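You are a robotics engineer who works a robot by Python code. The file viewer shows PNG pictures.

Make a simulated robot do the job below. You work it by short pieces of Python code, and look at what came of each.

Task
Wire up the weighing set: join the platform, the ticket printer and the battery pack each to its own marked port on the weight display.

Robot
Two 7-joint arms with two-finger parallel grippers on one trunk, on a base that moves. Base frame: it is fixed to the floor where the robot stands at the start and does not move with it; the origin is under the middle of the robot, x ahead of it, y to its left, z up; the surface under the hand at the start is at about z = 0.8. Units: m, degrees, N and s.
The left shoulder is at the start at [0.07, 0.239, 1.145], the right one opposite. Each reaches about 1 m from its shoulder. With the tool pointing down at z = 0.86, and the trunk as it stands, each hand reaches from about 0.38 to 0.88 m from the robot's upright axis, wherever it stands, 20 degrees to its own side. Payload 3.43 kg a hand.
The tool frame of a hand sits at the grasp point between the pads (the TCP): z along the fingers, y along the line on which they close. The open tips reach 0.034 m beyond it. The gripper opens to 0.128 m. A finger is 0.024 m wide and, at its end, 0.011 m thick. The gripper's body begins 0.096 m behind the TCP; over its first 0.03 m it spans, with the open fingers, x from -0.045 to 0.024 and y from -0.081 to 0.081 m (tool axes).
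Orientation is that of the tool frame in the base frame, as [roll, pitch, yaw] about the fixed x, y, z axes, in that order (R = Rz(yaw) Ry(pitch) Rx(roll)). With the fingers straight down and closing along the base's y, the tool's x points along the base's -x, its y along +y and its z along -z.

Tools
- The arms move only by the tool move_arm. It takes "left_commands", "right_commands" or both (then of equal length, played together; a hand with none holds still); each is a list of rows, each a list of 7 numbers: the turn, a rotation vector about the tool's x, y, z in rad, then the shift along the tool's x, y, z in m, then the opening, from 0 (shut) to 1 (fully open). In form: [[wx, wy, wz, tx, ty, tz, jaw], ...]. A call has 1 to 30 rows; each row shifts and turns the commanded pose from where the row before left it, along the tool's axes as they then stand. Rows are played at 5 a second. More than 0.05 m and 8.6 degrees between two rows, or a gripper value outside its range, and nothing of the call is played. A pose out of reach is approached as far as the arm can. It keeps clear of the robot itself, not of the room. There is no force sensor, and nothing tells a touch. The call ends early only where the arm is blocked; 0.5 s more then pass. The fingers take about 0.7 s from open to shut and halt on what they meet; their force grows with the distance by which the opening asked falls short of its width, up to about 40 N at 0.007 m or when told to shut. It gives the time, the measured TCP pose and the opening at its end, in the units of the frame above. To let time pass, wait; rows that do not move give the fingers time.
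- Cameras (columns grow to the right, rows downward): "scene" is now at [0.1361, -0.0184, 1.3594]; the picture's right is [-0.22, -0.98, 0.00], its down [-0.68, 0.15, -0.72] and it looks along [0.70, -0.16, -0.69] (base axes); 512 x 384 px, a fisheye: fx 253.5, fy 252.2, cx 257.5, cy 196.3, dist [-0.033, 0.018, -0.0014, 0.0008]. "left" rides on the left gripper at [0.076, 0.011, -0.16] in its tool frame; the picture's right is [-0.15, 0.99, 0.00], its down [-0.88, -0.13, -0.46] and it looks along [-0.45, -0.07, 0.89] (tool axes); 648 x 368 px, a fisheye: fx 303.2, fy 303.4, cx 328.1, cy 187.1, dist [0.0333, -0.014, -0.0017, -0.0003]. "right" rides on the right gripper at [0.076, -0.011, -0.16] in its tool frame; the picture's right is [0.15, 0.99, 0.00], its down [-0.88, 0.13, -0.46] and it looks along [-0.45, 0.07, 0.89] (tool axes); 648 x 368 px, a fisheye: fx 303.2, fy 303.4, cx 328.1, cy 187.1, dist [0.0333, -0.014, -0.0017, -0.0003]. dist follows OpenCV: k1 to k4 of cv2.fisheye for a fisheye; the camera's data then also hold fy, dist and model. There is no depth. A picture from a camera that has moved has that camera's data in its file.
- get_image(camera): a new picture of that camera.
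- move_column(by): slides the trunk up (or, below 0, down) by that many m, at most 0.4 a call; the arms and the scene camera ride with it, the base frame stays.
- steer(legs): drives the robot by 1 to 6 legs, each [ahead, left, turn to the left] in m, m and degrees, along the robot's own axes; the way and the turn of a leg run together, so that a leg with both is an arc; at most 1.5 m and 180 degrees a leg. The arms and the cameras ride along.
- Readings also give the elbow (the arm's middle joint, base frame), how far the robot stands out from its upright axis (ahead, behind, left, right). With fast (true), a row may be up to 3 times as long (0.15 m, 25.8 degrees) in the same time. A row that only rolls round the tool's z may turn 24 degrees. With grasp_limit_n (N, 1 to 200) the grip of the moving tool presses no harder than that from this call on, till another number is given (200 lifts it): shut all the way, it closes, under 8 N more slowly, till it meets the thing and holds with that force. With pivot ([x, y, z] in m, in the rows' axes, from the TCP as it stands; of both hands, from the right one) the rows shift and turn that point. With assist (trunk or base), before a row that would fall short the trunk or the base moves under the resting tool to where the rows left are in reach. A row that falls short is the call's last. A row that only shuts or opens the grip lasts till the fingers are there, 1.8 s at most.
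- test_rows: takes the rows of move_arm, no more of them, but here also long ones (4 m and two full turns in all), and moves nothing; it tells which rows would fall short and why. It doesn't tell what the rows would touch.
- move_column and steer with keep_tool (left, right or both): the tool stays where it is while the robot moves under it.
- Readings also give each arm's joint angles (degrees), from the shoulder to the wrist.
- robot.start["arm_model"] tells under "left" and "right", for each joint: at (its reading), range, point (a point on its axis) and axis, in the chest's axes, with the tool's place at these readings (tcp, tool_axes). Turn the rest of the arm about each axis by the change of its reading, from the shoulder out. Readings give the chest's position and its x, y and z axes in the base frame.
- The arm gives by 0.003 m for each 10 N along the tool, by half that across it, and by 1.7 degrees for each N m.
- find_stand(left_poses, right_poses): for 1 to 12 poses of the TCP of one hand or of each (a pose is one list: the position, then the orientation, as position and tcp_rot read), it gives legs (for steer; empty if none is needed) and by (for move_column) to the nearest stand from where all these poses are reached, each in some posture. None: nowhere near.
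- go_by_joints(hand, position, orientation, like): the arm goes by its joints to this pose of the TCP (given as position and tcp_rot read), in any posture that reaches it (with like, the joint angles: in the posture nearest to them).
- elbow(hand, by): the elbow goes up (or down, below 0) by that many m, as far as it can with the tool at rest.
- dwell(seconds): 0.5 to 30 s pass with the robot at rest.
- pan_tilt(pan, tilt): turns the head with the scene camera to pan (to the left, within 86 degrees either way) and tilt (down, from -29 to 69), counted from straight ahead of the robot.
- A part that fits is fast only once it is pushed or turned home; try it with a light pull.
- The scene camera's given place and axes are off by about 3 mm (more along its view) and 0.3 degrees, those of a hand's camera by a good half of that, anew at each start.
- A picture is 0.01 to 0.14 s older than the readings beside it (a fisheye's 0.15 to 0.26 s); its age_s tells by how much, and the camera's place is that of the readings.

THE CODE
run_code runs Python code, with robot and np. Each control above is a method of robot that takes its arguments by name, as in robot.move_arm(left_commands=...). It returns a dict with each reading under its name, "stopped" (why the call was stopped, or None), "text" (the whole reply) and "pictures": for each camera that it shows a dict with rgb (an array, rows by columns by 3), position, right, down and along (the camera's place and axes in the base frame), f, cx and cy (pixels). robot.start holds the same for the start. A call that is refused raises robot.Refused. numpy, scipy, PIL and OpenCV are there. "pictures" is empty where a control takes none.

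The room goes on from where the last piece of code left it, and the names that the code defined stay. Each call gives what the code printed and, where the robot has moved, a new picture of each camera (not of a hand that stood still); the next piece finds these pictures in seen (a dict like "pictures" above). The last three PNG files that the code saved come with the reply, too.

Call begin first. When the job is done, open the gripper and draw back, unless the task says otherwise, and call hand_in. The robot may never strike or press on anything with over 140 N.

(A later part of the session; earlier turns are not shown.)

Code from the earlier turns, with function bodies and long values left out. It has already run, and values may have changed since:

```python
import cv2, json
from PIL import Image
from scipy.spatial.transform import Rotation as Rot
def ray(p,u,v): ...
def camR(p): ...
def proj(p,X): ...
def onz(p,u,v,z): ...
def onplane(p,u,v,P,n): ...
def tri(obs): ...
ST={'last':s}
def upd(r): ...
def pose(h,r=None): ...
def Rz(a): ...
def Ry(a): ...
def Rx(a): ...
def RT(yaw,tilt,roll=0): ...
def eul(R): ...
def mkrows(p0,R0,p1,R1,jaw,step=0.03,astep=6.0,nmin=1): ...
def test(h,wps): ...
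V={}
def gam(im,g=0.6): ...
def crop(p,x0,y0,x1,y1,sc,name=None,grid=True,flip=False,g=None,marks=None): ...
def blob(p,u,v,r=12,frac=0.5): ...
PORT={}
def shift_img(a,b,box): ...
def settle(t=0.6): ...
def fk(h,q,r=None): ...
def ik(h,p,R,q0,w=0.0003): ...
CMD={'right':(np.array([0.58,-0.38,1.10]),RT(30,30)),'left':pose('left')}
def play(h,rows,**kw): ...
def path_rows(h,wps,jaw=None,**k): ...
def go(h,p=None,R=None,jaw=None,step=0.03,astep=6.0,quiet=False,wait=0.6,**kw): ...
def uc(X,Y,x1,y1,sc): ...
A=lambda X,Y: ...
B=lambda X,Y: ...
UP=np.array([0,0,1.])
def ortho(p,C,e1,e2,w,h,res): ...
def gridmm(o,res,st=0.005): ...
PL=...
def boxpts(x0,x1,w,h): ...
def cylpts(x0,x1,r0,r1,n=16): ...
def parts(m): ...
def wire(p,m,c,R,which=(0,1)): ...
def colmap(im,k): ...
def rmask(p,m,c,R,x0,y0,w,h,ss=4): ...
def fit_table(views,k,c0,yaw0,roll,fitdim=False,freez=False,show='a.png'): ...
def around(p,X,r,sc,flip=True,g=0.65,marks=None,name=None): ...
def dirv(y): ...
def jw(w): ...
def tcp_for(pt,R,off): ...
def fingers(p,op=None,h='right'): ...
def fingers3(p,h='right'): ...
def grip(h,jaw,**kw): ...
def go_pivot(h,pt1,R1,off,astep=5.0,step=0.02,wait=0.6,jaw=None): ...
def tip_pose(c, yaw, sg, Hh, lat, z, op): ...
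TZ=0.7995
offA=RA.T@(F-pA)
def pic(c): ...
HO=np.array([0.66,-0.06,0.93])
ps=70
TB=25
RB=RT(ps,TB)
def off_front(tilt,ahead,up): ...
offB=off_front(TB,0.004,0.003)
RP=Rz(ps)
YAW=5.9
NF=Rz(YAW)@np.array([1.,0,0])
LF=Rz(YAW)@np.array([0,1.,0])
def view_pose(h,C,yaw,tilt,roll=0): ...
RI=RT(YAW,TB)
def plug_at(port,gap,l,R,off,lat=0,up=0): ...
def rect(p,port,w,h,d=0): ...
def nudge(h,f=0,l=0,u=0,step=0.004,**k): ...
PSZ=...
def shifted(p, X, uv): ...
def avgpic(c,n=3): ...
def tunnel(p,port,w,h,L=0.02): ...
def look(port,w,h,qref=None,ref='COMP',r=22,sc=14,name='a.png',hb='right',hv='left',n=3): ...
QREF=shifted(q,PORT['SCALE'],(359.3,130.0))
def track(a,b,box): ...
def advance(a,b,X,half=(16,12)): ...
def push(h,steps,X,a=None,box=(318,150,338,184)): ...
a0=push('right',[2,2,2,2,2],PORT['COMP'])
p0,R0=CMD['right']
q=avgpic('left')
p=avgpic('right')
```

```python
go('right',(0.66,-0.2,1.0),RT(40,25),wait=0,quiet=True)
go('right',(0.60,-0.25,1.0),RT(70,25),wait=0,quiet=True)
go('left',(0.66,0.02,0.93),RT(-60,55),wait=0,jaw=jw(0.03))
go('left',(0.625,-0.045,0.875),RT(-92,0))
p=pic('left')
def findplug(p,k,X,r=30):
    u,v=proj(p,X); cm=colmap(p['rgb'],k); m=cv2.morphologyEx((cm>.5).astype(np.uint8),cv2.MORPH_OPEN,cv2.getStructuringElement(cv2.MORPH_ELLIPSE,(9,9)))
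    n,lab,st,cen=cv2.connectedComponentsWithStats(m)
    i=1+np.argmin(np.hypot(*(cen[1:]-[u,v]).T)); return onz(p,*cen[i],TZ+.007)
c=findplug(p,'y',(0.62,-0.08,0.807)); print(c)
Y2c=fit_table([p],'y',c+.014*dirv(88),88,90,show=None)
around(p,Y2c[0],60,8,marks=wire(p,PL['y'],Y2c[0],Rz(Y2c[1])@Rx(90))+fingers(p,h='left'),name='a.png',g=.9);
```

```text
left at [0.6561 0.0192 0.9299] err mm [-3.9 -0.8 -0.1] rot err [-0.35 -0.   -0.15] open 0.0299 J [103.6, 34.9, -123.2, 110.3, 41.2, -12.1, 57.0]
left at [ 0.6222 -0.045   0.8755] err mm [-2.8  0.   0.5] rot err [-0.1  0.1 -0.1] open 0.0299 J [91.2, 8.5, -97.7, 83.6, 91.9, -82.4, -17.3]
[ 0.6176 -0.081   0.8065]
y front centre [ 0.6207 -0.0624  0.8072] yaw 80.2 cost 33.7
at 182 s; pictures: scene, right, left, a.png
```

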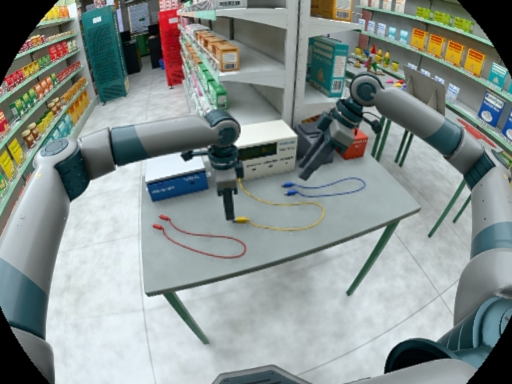

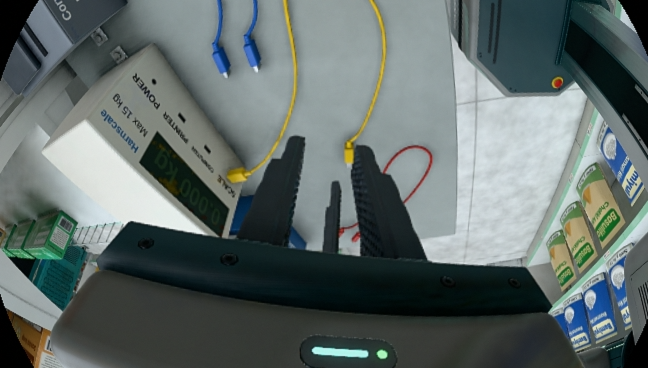

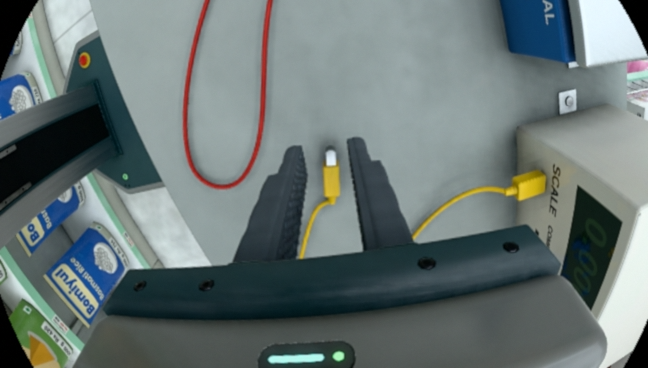

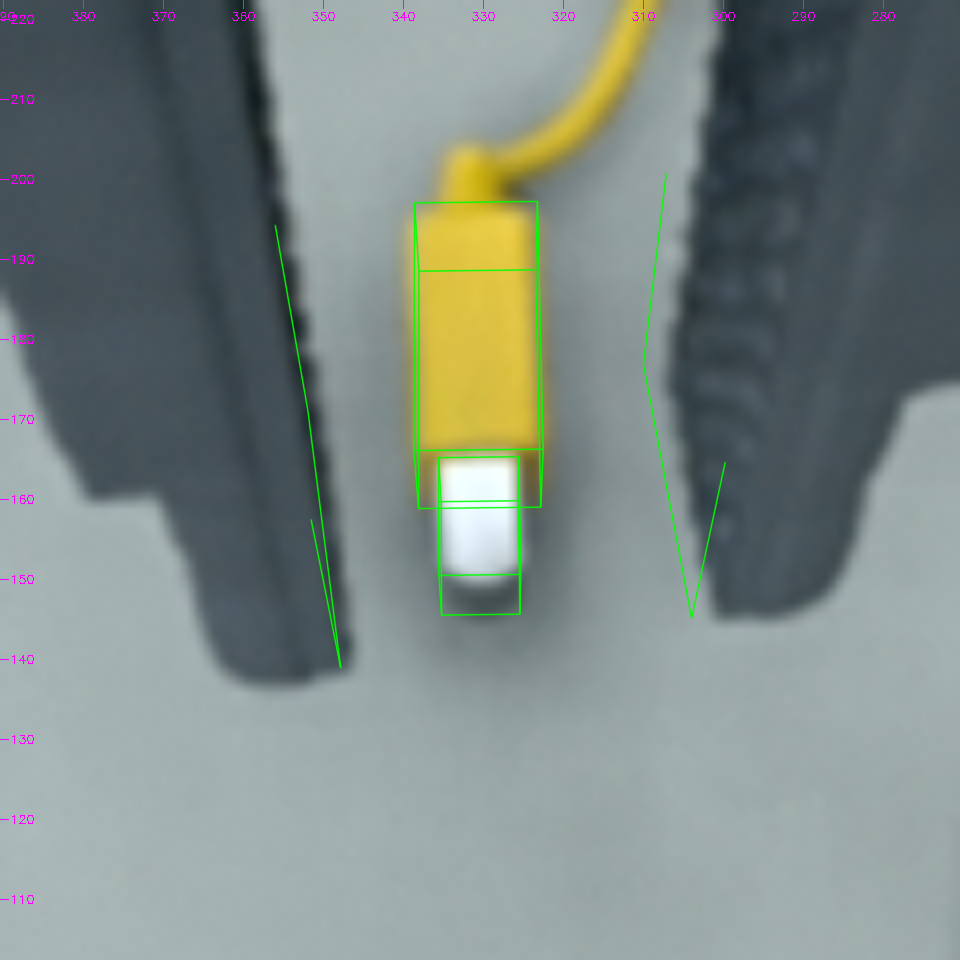

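```python
psi=Y2c[1]; F=Y2c[0]+[.0025,-.0006,0]
RA=RT(psi-180,0); pA=F+0.014*dirv(psi); pA[2]=TZ+.003+.034
go('left',pA+[0,0,.02],RA,jaw=jw(.026),wait=0,quiet=True)
go('left',pA,RA,step=0.008)
o=[around(pic('left'),F,40,8,g=.9)]
w=grip('left',0,grasp_limit_n=20)
assert 0.004<w<0.009
go('left',pA+[0,0,.03],step=0.01,wait=0,quiet=True)
go('left',pA+[.02,0,.125],step=0.025,wait=0,quiet=True)
go_pivot('left',HO,RT(ps-180,0,90),offA,astep=6)
Fp=HO+Rz(ps)@np.array([.001,.002,-.001]); pB=tcp_for(Fp,RB,offB)
go('right',pB-RB[:,2]*0.08,RB,jaw=jw(0.035),wait=0,quiet=True)
go('right',pB-RB[:,2]*0.025)
p=pic('right'); o.append(around(p,HO,40,8,marks=wire(p,PL['y'],Fp,RP)+fingers(p)))
Image.fromarray(np.hstack(o)).save('a.png')
```

```text
left at [ 0.6223 -0.0485  0.8381] err mm [-3.3  0.7  1.6] rot err [ 0.03  0.2  -0.03] open 0.0256 J [88.7, 7.7, -98.4, 82.2, 89.8, -81.2, -25.3]
left opening 0.0067
left pivot at [ 0.6576 -0.0604  0.9302] err mm [-2.4 -0.4  0.2] rot err [ 0.22  0.03 -0.1 ] open 0.0069 J [78.9, 19.2, -116.1, 119.5, -26.1, -87.3, 19.4]
right at [ 0.6464 -0.0965  0.9745] err mm [ 1.6 -0.7  0.1] rot err [ 0.06  0.17 -0.12] open 0.0348 J [83.7, 36.6, -74.7, 101.3, 89.8, -77.3, -6.2]
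at 197 s; pictures: scene, right, left, a.png
```

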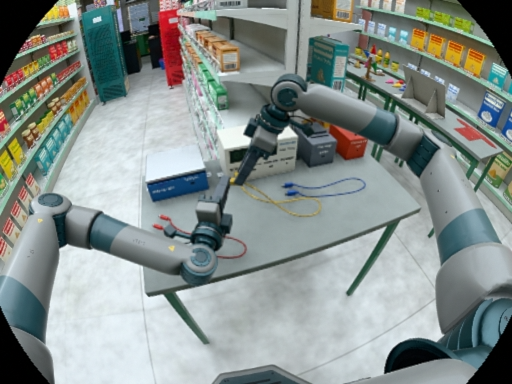

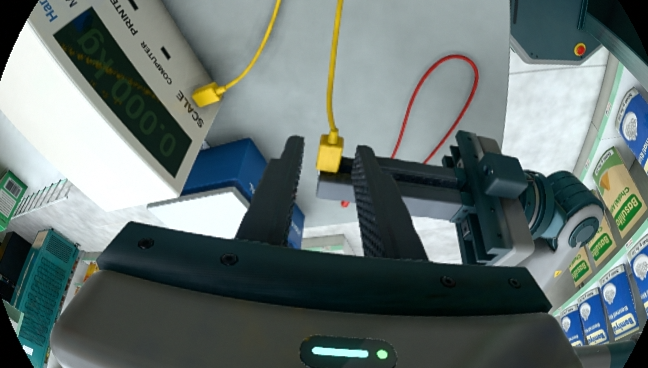

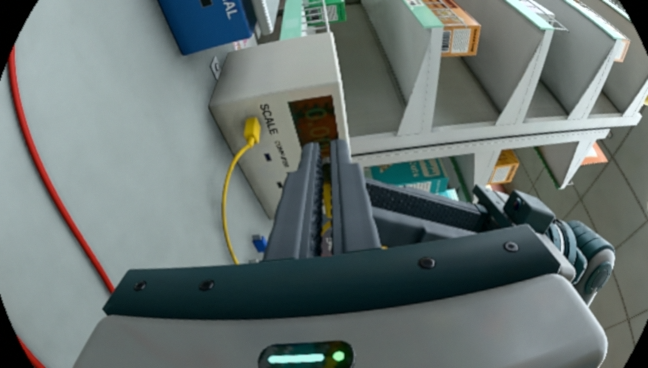

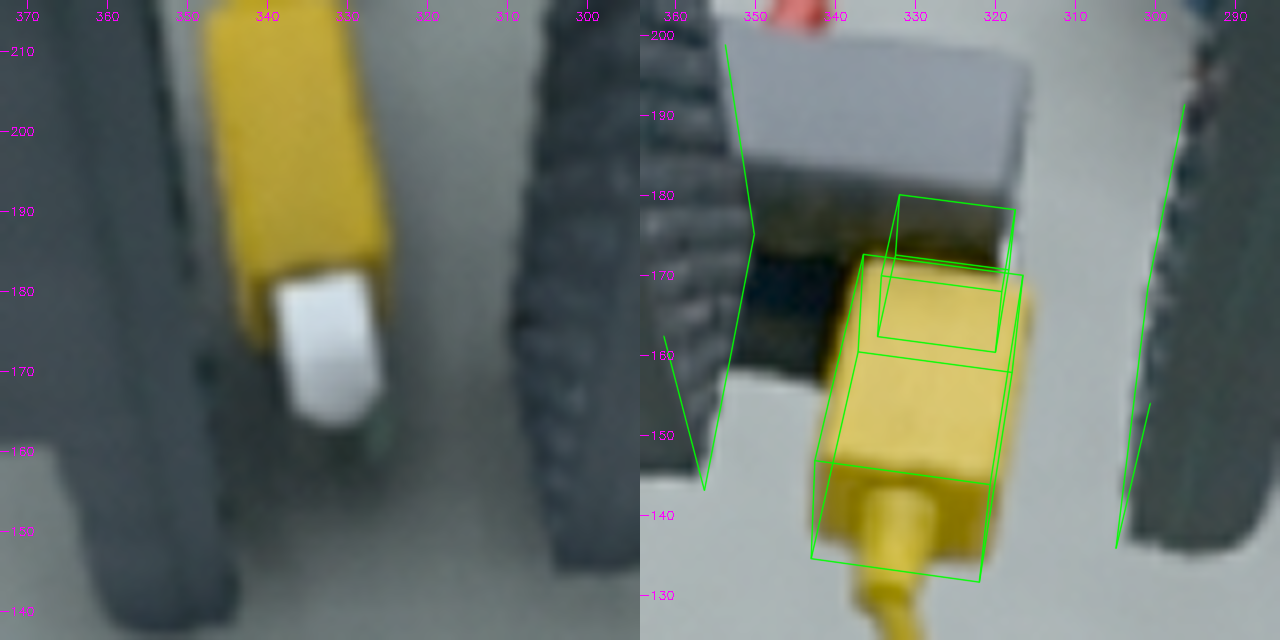

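```python
go('right',pB+Rz(ps)@np.array([0,-.0003,0]),step=0.008)
w=grip('right',0,grasp_limit_n=200)
assert 0.013<w<0.018
grip('left',jw(0.035))
pl,Rl=CMD['left']
go('left',pl-Rl[:,2]*0.07+Rz(ps)@np.array([.005,0,0]),step=0.015,wait=0,quiet=True)
pv,Rv=view_pose('left',PORT['SIGNAL']+0.285*dirv(131)+[0,0,.035],-55,66)
test('left',[((0.58,0.12,0.96),RT(-45,70,45)),(pv+[-.05,.05,.04],Rv),(pv,Rv)])
go('left',(0.58,0.14,0.96),RT(-45,70,45),jaw=jw(0.06),wait=0)
go('left',pv+[-.05,.05,.03],Rv,wait=0)
go_pivot('right',PORT['SIGNAL']-NF*0.07+UP*0.05,RI,offB,wait=0)
go('right',plug_at('SIGNAL',.02,.0125,RI,offB,up=-.0007),RI,step=0.015)
go('left',pv,Rv,step=0.015)
def view2(port,k,l=None):
    p=avgpic('right'); q=avgpic('left'); t,R=pose('right'); Fh=t+R@offB
    Image.fromarray(np.hstack([around(a,Fh+NF*.01,45,8,marks=wire(a,PL[k],Fh,Rz(YAW))+[rect(a,port,*PSZ[port])],g=g) for a,g in((p,.65),(q,.8))])).save('a.png')
    return p,q
p,q=view2('SIGNAL','y')
```

```text
right at [ 0.6501 -0.0862  0.9515] err mm [ 1.4 -0.2 -0.2] rot err [ 0.06  0.17 -0.12] open 0.0348 J [81.8, 35.4, -75.5, 100.4, 87.7, -75.8, -6.3]
right opening 0.0158
left opening 0.0346
every row is in reach
left at [0.5793 0.1399 0.9628] err mm [-0.7 -0.1  2.8] rot err [ 0.09  0.14 -0.08] open 0.0597 J [83.9, 56.6, -109.1, 140.4, -12.8, -54.5, 48.5]
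left at [0.6358 0.1681 0.9146] err mm [-0.5 -0.3  0.9] rot err [-0.2   0.11 -0.36] open 0.0597 J [93.8, 58.8, -117.3, 115.4, 19.1, -2.8, 63.0]
right pivot at [0.7134 0.0479 0.8942] err mm [1.5 0.1 0.2] rot err [-0.19  0.08 -0.08] open 0.0157 J [82.4, 11.1, -81.5, 92.6, 58.6, -90.2, 73.0]
right at [0.7191 0.0492 0.8672] err mm [-1.   0.5  1.1] rot err [-0.19  0.08 -0.08] open 0.0157 J [79.6, 9.3, -84.0, 83.9, 55.9, -83.8, 68.6]
left at [0.6848 0.1212 0.8851] err mm [-1.5  2.8  1.4] rot err [-0.14  0.2  -0.15] open 0.0597 J [86.4, 49.6, -110.9, 106.3, 19.0, -4.0, 63.1]
at 216 s; pictures: scene, right, left, a.png
```

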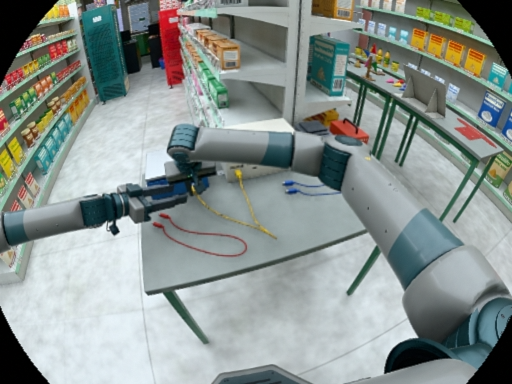

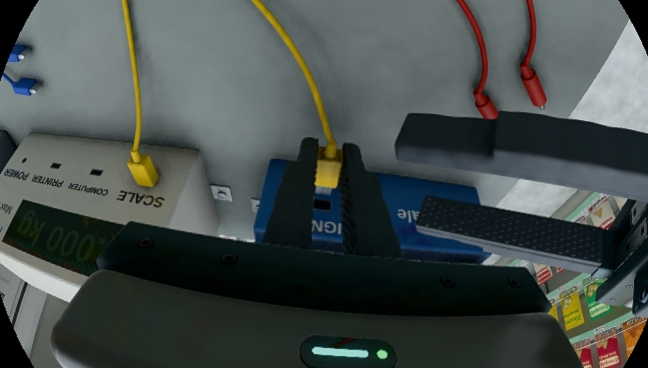

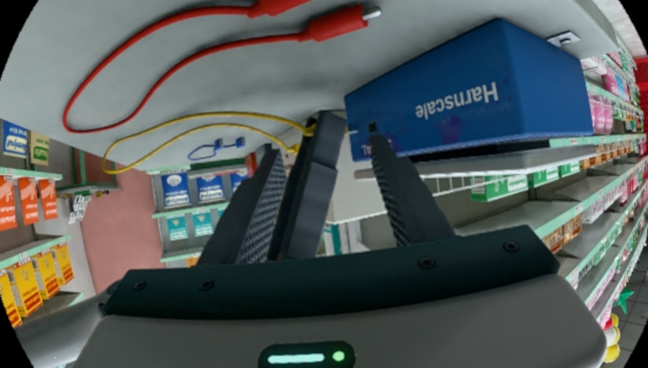

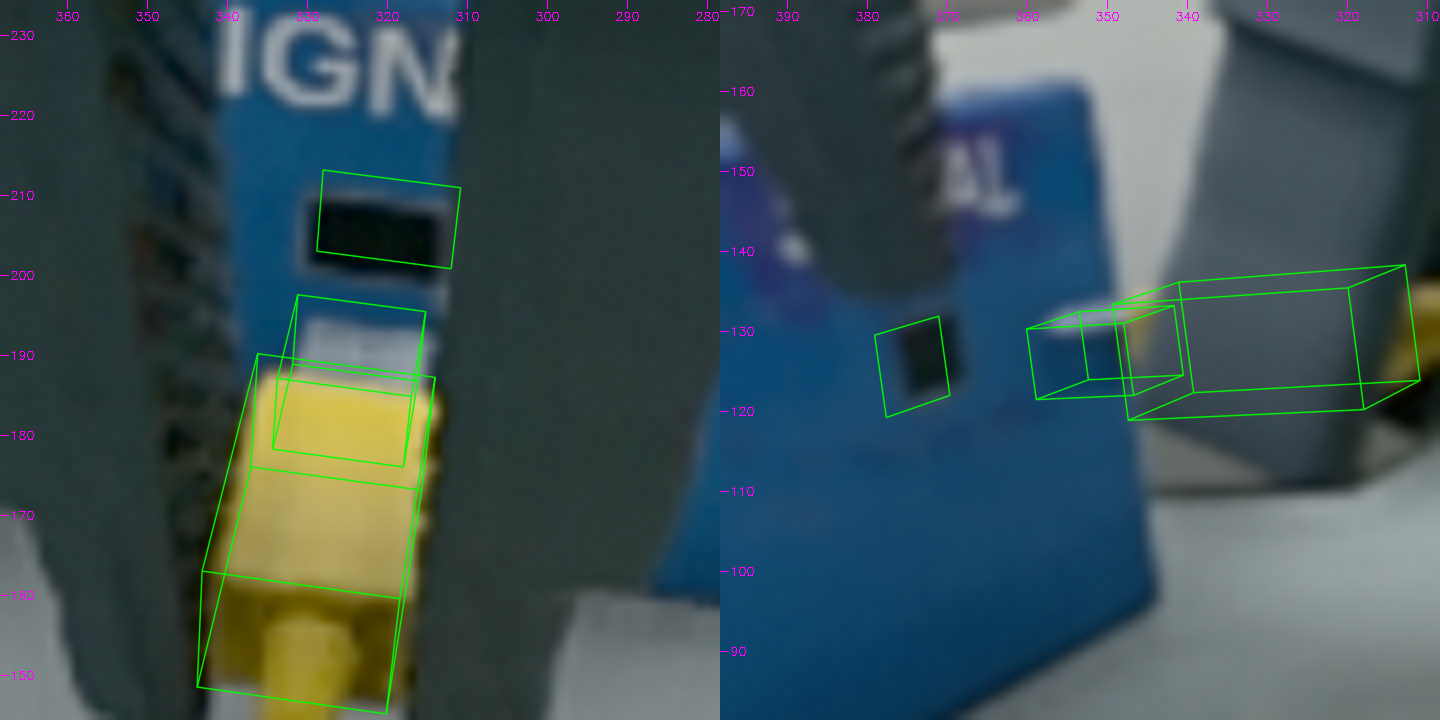

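```python
qs=shifted(q,PORT['SIGNAL'],(372.0,126.7))
t,R=pose('right'); Fh=t+R@offB
# side view rectified on the plug's vertical mid-plane
o=gridmm(gam(ortho(qs,PORT['SIGNAL']-NF*.04,-NF,-UP,0.10,0.04,0.00007),.8),0.00007,0.002)
cv2.line(o,(0,o.shape[0]//2),(o.shape[1],o.shape[0]//2),(0,255,0),1)
Image.fromarray(o).save('a.png')
def edge_pts(p,P0,P1,n=15,rng=4):
    # darkest line near the projected bottom edge
    g=cv2.cvtColor(p['rgb'],cv2.COLOR_RGB2GRAY).astype(np.float32); out=[]
    for a in np.linspace(0,1,n):
        X=P0+(P1-P0)*a; ds=np.linspace(-rng,rng,8*rng+1)*1e-3
        uv=proj(p,X+ds[:,None]*NF).astype(np.float32); v=cv2.remap(g,uv[None,:,0],uv[None,:,1],cv2.INTER_CUBIC)[0]
        out.append(X+ds[np.argmin(np.gradient(cv2.GaussianBlur(v[None],(0,0),2)[0]))]*NF)
    return np.array(out)
def face_yaw(p,port,l0,l1):
    B=PORT[port].copy();B[2]=TZ
    E=edge_pts(p,B+LF*l0,B+LF*l1); k=np.polyfit(E[:,1],E[:,0],1); return round(-np.degrees(np.arctan(k[0])),2),np.std(E[:,0]-np.polyval(k,E[:,1])).round(5)
print(face_yaw(q,'SIGNAL',-.04,.12),face_yaw(V['r2'],'SIGNAL',-.04,.12),face_yaw(V['r2'],'COMP',-.08,.03),face_yaw(V['r4'],'PRINTER',-.08,.13),face_yaw(V['r5'],'DATA',-.045,.045),face_yaw(V['r6'],'OUT',-.04,.04))
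```

```text
(np.float64(5.87), np.float64(0.00018)) (np.float64(5.83), np.float64(0.00021)) (np.float64(6.09), np.float64(0.00032)) (np.float64(5.94), np.float64(0.00036)) (np.float64(5.76), np.float64(0.00038)) (np.float64(5.68), np.float64(0.00038))
at 216 s; pictures: a.png
```

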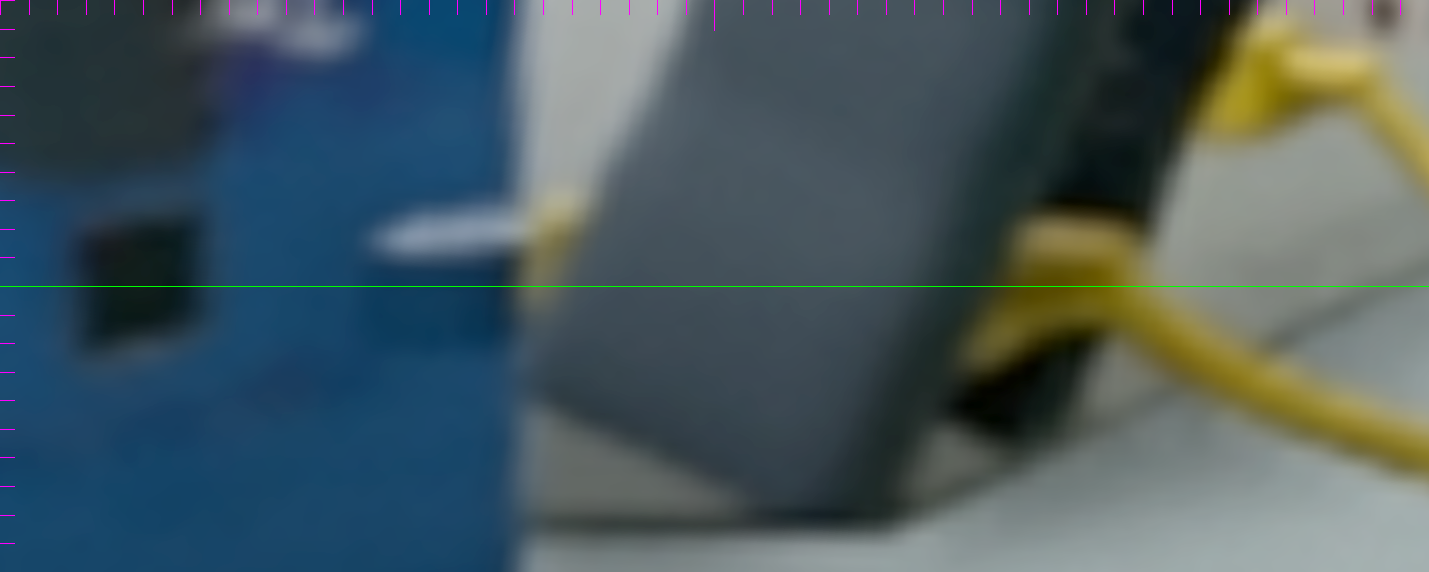

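```python
QREF=qs
offT=offB+RI.T@NF*.0125
tp=CMD['right'][0]+CMD['right'][1]@offT
go_pivot('right',tp+NF*.016+LF*.0011+UP*.0004,RT(YAW,TB+2.3),offT,step=0.004)
look('SIGNAL',.012,.008,QREF,ref=None);
```

```text
right pivot at [0.779  0.0555 0.8436] err mm [ 1.6 -0.1 -0.1] rot err [-0.03  0.3   0.1 ] open 0.0157 J [79.4, 8.7, -84.1, 81.8, 54.0, -81.9, 67.7]
at 218 s; pictures: scene, right, a.png
```

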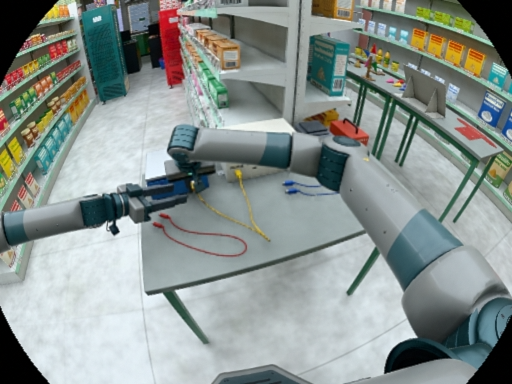

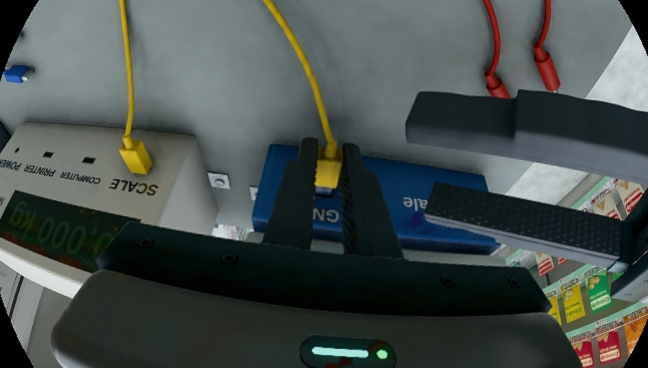

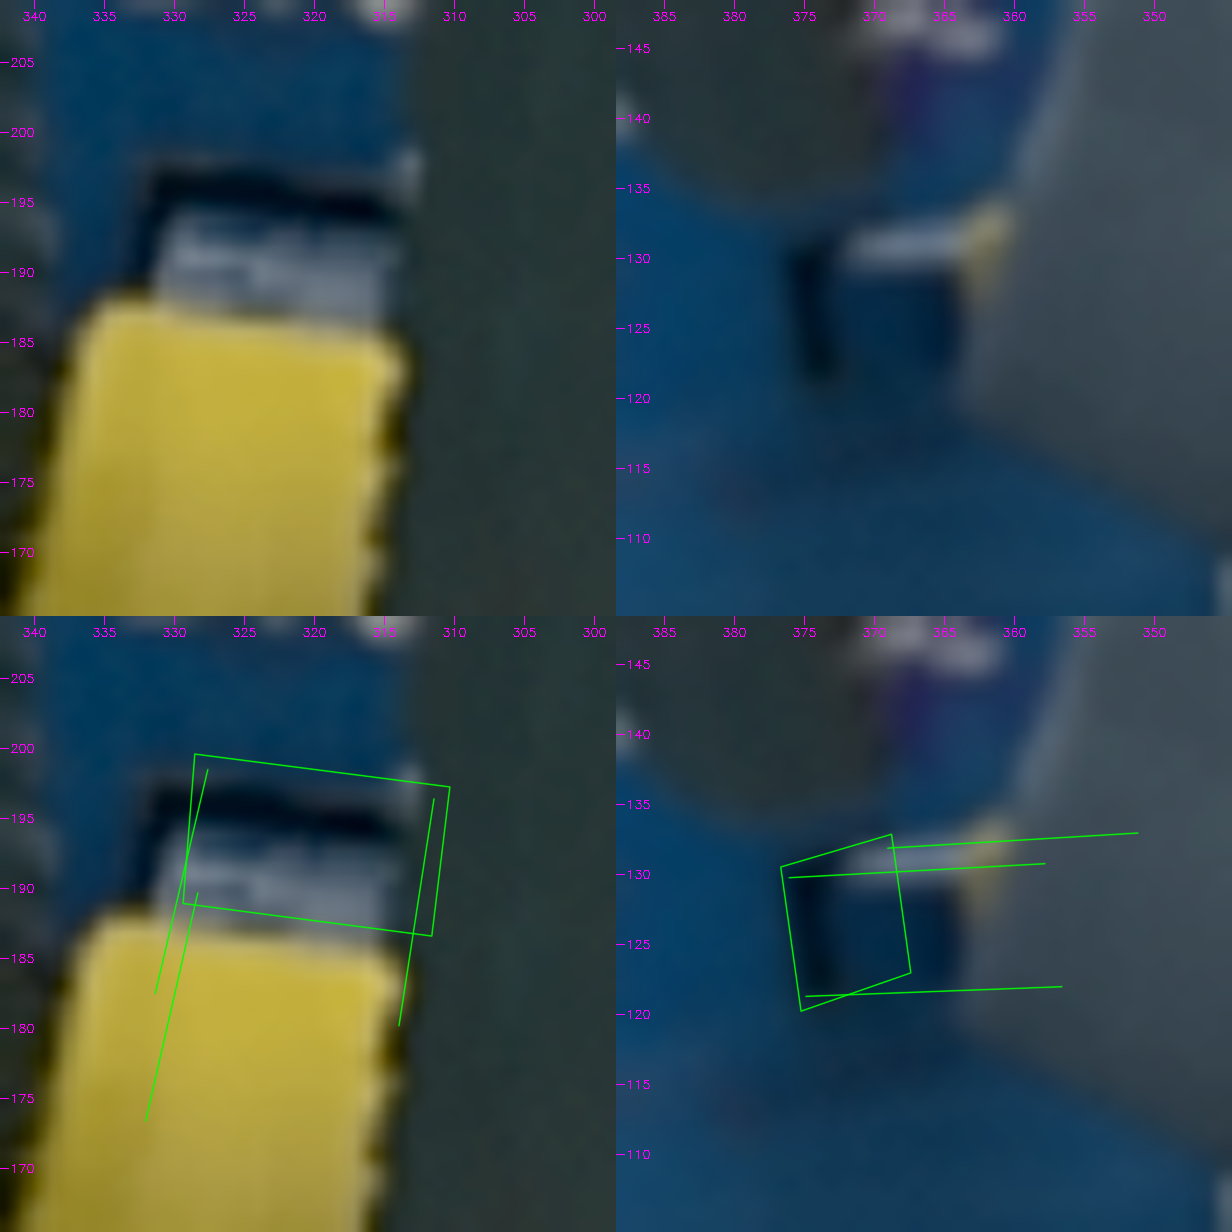

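```python
nudge('right',1,0.9,0)
XP=PORT['SIGNAL']+LF*0.075+UP*0.0
a0=push('right',[2,2,2],XP)
look('SIGNAL',.012,.008,QREF,ref=None);
```

```text
right at [0.7371 0.0524 0.8652] err mm [1.2 0.1 0.4] rot err [-0.03  0.3   0.1 ] open 0.0157 J [79.4, 8.5, -84.1, 81.4, 54.0, -81.8, 67.5]
cmd 2 seen fwd,lat [2.24 0.77] lag [ 1.5  0.4 -0.8] rot [-0.   0.3  0.1] slip px [-0.08 -0.04] 0.0156
cmd 4 seen fwd,lat [3.32 0.61] lag [ 0.5 -0.6 -0.1] rot [-0.   0.3  0.1] slip px [-0.05  0.05] 0.0156
cmd 6 seen fwd,lat [4.76 0.38] lag [-0.3 -1.5  0.2] rot [-0.   0.4  0.1] slip px [-0.14 -0.01] 0.0156
at 223 s; pictures: scene, right, a.png
```

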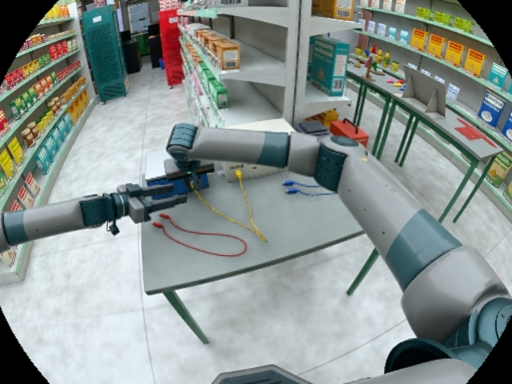

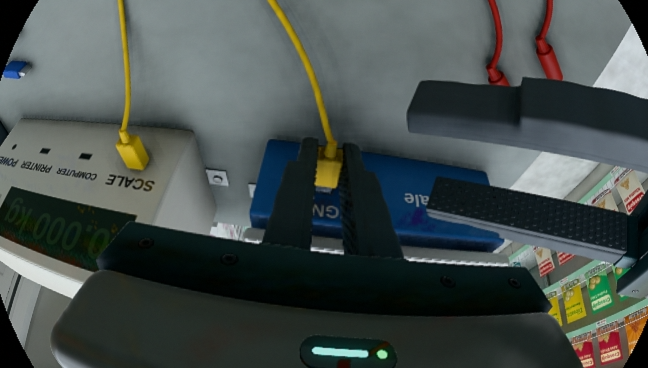

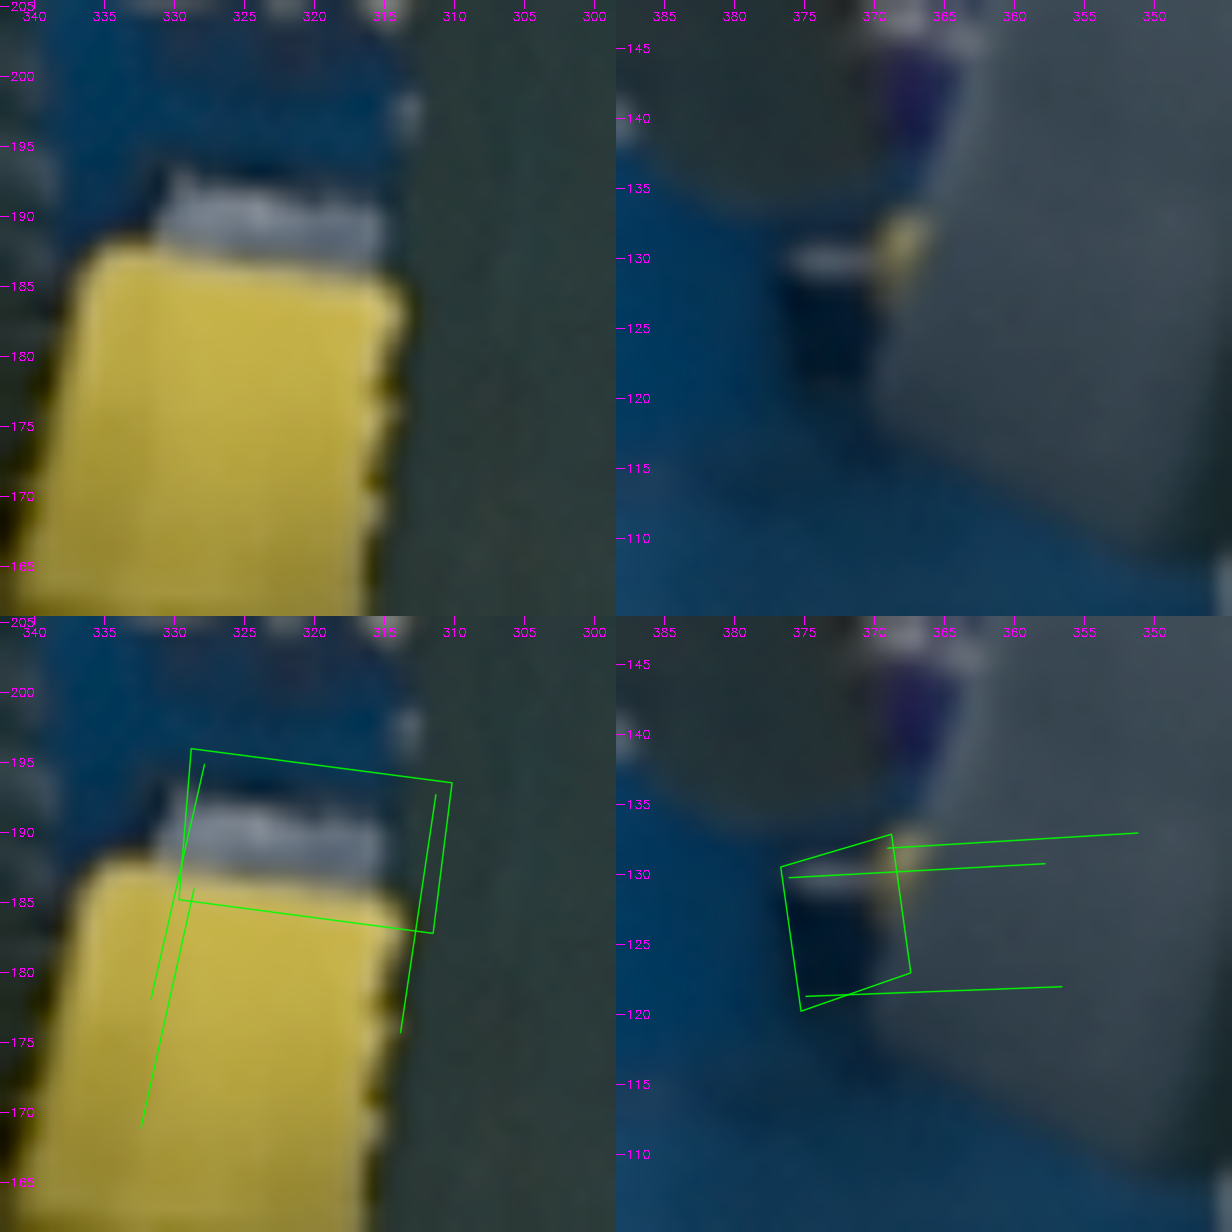

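```python
push('right',[2,2,2,2,2,1.5],XP,a=a0)
look('SIGNAL',.012,.008,QREF,ref=None,sc=9);
```

```text
cmd 2 seen fwd,lat [7.04 0.33] lag [-0.1 -0.4 -0.2] rot [-0.2  0.6 -0.1] slip px [-0.04 -0.02] 0.0156
cmd 4 seen fwd,lat [8.5  0.43] lag [-1.5 -1.  -0.8] rot [0.  0.5 0. ] slip px [-0.07 -0.06] 0.0156
cmd 6 seen fwd,lat [9.37 0.61] lag [-2.2  0.3 -0.1] rot [0.  0.6 0. ] slip px [-0.08 -0.05] 0.0156
cmd 8 seen fwd,lat [13.05  1.11] lag [-2.   0.3 -0.3] rot [ 0.   0.4 -0.1] slip px [-0.11 -0.18] 0.0156
cmd 10 seen fwd,lat [14.1   0.98] lag [-2.1 -0.2 -0.2] rot [ 0.   0.7 -0.1] slip px [-0.05 -0.17] 0.0156
cmd 11.5 seen fwd,lat [14.05  0.96] lag [-3.4 -0.2 -0. ] rot [-0.1  0.9 -0. ] slip px [-0.05 -0.02] 0.0156
at 230 s; pictures: scene, right, a.png
```

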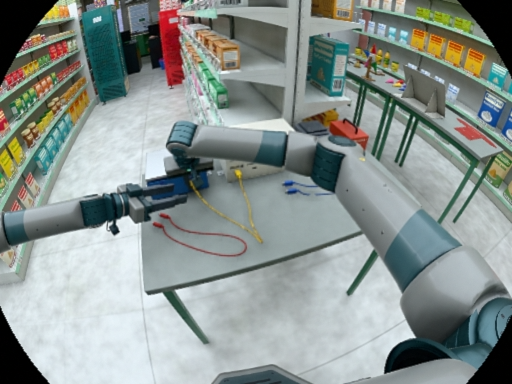

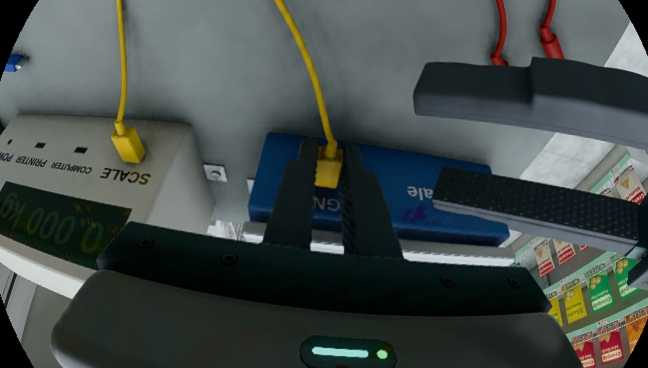

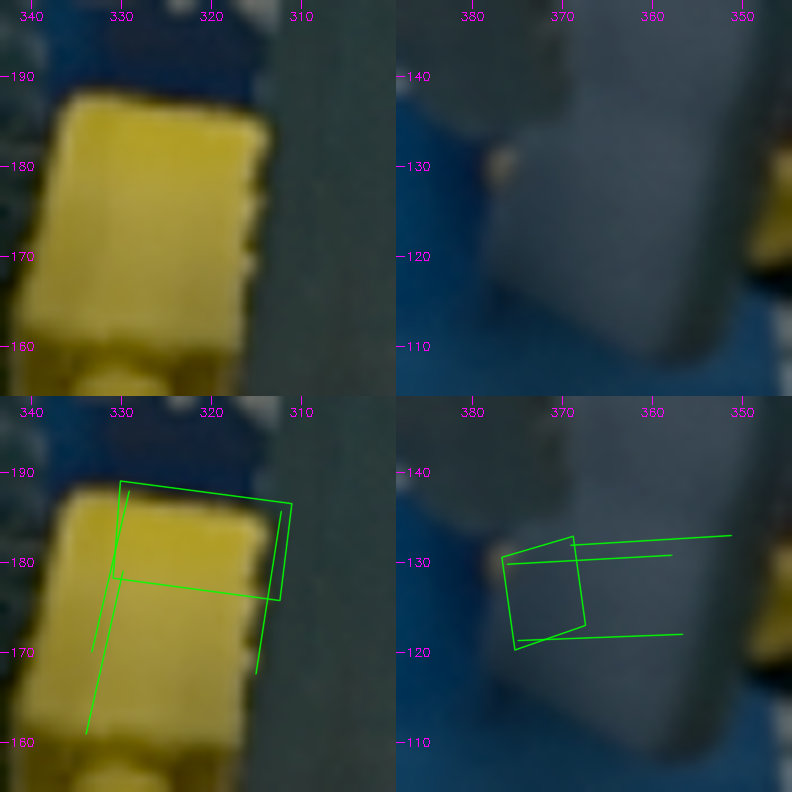

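```python
push('right',[0.7,-4,-2,1.5],XP,a=a0)
grip('right',jw(0.034))
p0,R0=CMD['right']; go('right',p0-R0[:,2]*0.06,step=0.012)
q=avgpic('left'); p=avgpic('right')
Image.fromarray(np.hstack([around(a,PORT['SIGNAL']-NF*.012,35,10,g=g) for a,g in((p,.65),(q,.8))])).save('a.png')
```

```text
cmd 0.7 seen fwd,lat [14.02  0.97] lag [-4.1 -0.2  0.1] rot [0.1 1.1 0.1] slip px [-0.15 -0.23] 0.0156
cmd -3.3 seen fwd,lat [14.07  1.03] lag [-0.3 -0.3 -0.3] rot [0.1 0.6 0.3] slip px [-0.05 -0.18] 0.0156
cmd -5.3 seen fwd,lat [13.98  0.95] lag [ 1.5 -0.2 -0.5] rot [0.1 0.3 0. ] slip px [-0.08 -0.15] 0.0156
cmd -3.8 seen fwd,lat [13.94  0.95] lag [ 0.1 -0.2 -0.4] rot [ 0.1  0.4 -0. ] slip px [-0.07 -0.08] 0.0156
right opening 0.0339
right at [0.7226 0.0499 0.9189] err mm [ 0.4 -1.   0.8] rot err [-0.09 -0.01  0.05] open 0.0339 J [83.1, 9.6, -82.1, 86.1, 57.0, -86.3, 69.0]
at 239 s; pictures: scene, right, a.png
```

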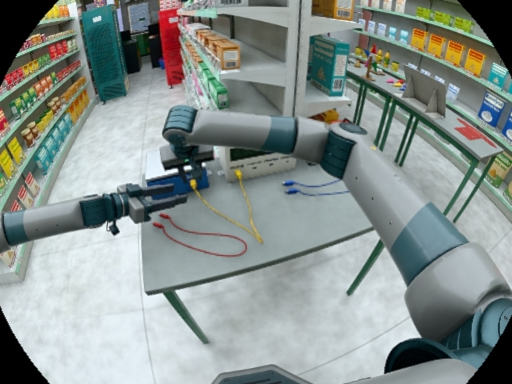

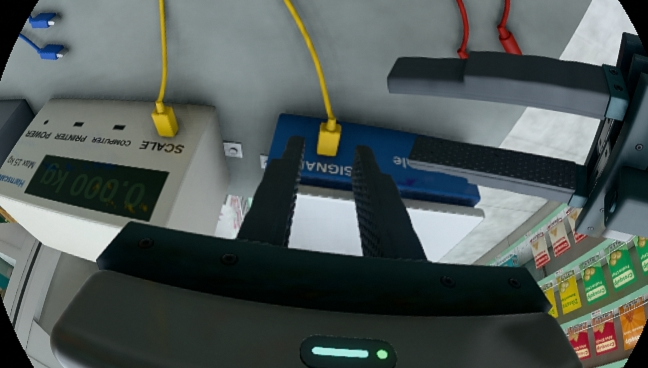

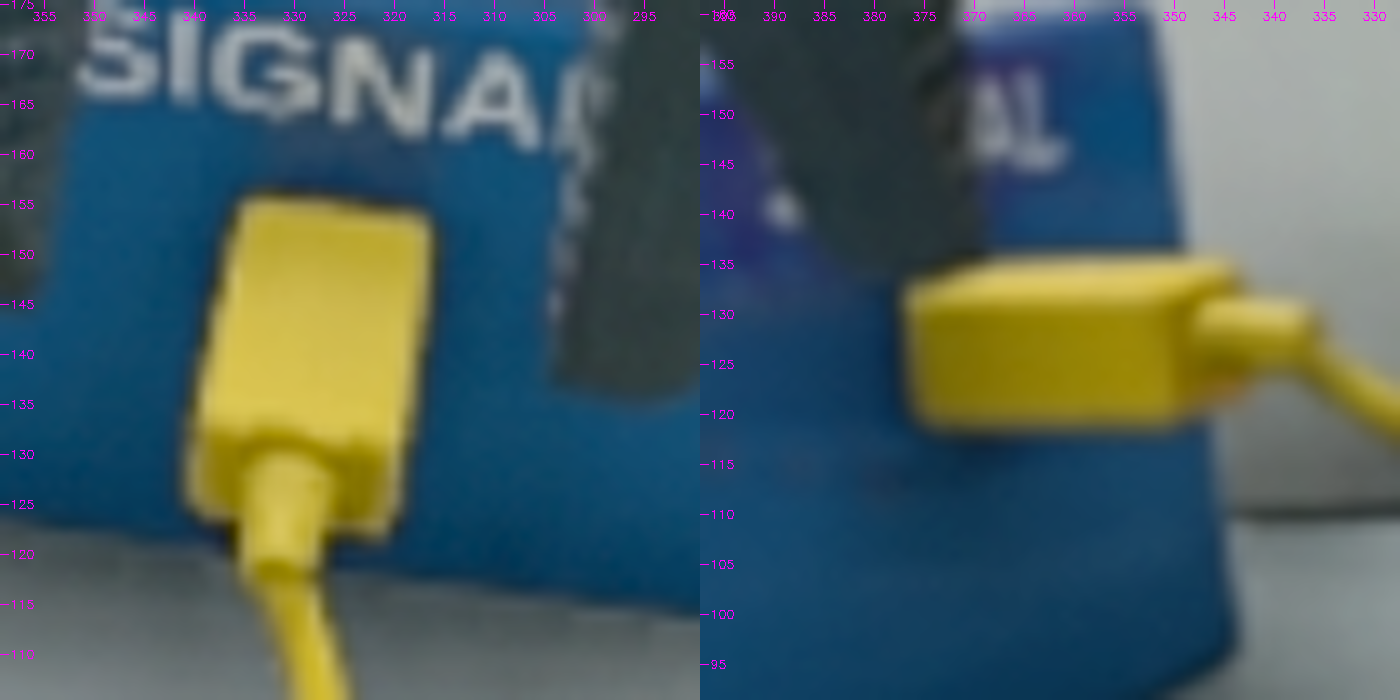

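```python
go('right',(0.62,-0.1,1.03),RT(30,25),wait=0,quiet=True)
go('right',(0.58,-0.25,1.03),RT(45,25),wait=0)
go('left',(0.64,0.15,0.96),RT(-60,50),wait=0,jaw=jw(0.03))
go('left',(0.60,0.15,1.02),RT(-75,20))
r=upd(robot.pan_tilt(pan=-75,tilt=45)); settle(); a=pic('scene')
r=upd(robot.pan_tilt(pan=-5,tilt=43.6)); settle()
Image.fromarray(a['rgb']).resize((1024,768),Image.LANCZOS).save('a.png')
print(ST['last']['stands out'])
```

```text
right at [ 0.582  -0.251   1.0304] err mm [ 2.  -1.   0.4] rot err [ 0.21 -0.08 -0.36] open 0.0339 J [84.3, 57.7, -66.8, 118.7, 89.1, -83.2, 16.0]
left at [0.6375 0.1517 0.9609] err mm [-2.5  1.7  0.9] rot err [-0.1   0.17 -0.13] open 0.03 J [79.1, 55.5, -80.1, 113.5, 88.0, -43.2, -4.3]
left at [0.5978 0.15   1.0219] err mm [-2.2  0.   1.9] rot err [ 0.07  0.12 -0.13] open 0.03 J [96.5, 43.8, -83.0, 106.9, 101.7, -80.0, -11.2]
[0.658, 0.299, 0.586, 0.666]
at 254 s; pictures: scene, right, left, a.png
```

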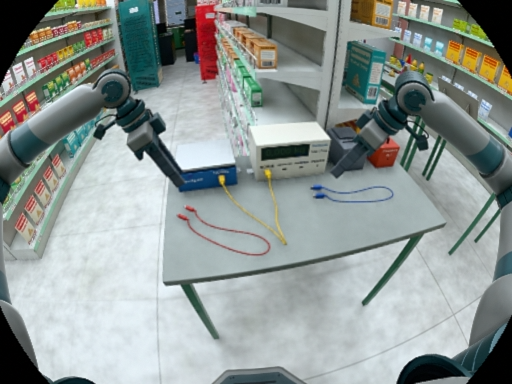

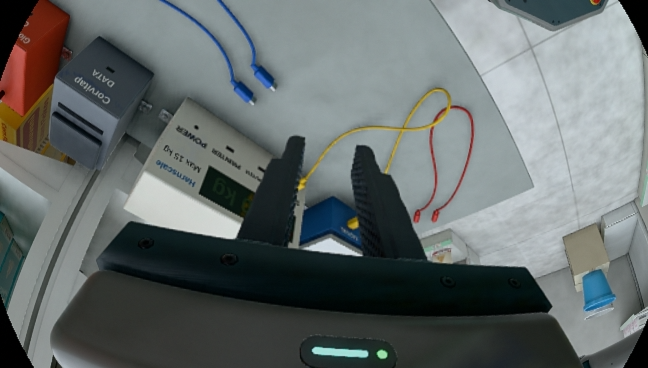

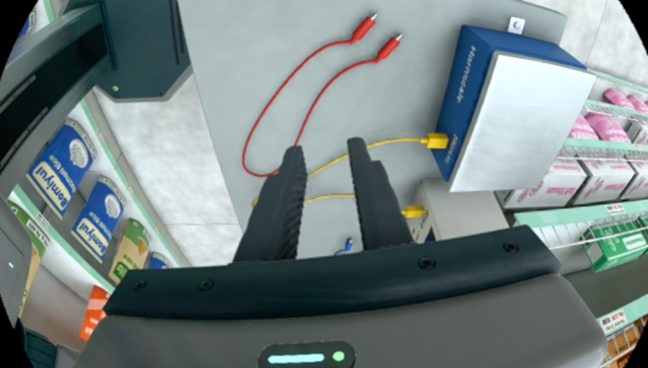

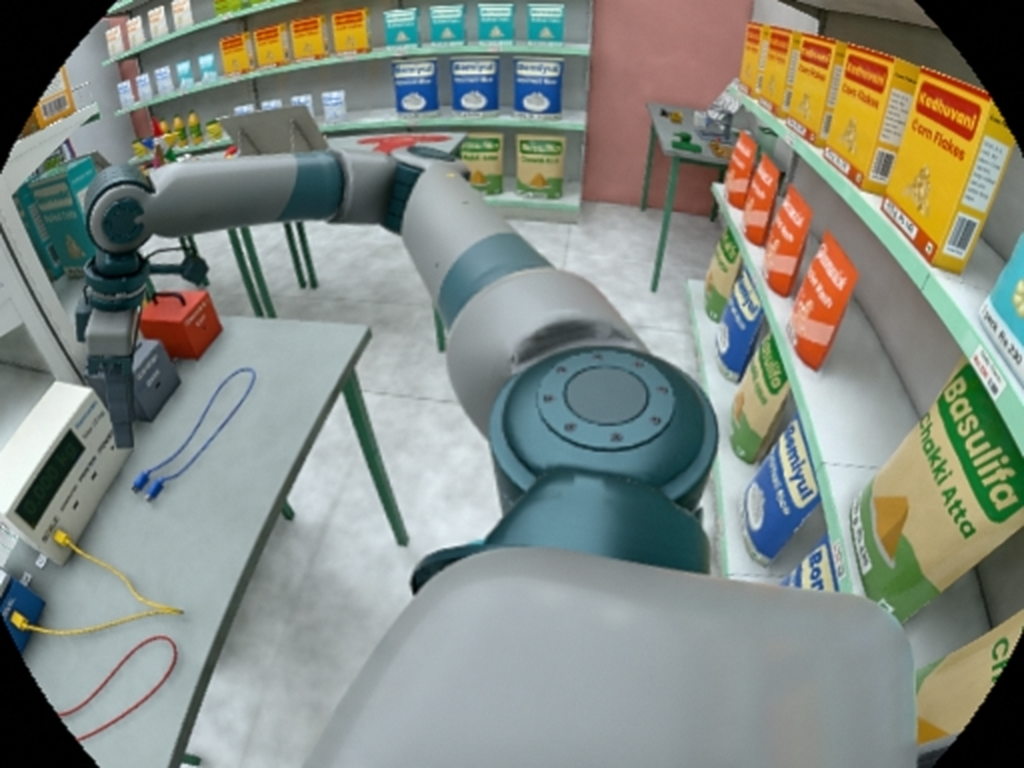

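```python
for uv in [(690,290),(700,420),(722,540)]: print('shelf foot',onz(a,uv[0]/2,uv[1]/2,0.1))
print('leg',onz(a,405/2,543/2,0),'other table leg',onz(a,442/2,350/2,0))
sc=seen['scene']
print('display top',onplane(V['r4'],263,230,PORT['POWER'],NF),onplane(V['b2'],68,240,PORT['POWER'],NF),onplane(sc,256,145,PORT['POWER'],NF),onplane(sc,330,138,PORT['POWER'],NF))
```

```text
shelf foot [-0.2229 -2.1796  0.1   ]
shelf foot [-0.2596 -1.3302  0.1   ]
shelf foot [-0.345  -0.8593  0.1   ]
leg [ 0.5774 -0.6748  0.    ] other table leg [ 0.7844 -1.55    0.    ]
display top [ 0.8181 -0.2984  0.9197] [ 0.8187 -0.3036  0.9436] [ 0.7937 -0.062   0.9459] [ 0.8192 -0.3083  0.9499]
at 254 s; pictures: none, as the robot has not moved
```

```python
def steer(legs):
    r=upd(robot.steer(legs=legs)); print(r['stopped']); r=settle(1.0)
    for h in('left','right'): CMD[h]=pose(h); print(h,CMD[h][0],r[h+'_tcp_rot'])
    print(r['robot x, y, heading'])
go('right',(0.56,-0.22,1.06),RT(45,20),wait=0)
steer([[0.045,-0.30,0]])
```

```text
right at [ 0.5599 -0.2218  1.0589] err mm [-0.1 -1.8 -1.1] rot err [ 0.13  0.13 -0.03] open 0.0339 J [90.7, 52.1, -67.0, 118.8, 94.2, -91.8, 22.6]
None
left [ 0.6424 -0.1455  1.0212] [-179.9, 19.9, 105.1]
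right [ 0.6086 -0.5159  1.0582] [179.7, 20.1, -134.9]
[0.0477, -0.3003, 0.4]
at 258 s; pictures: scene, right, left
```

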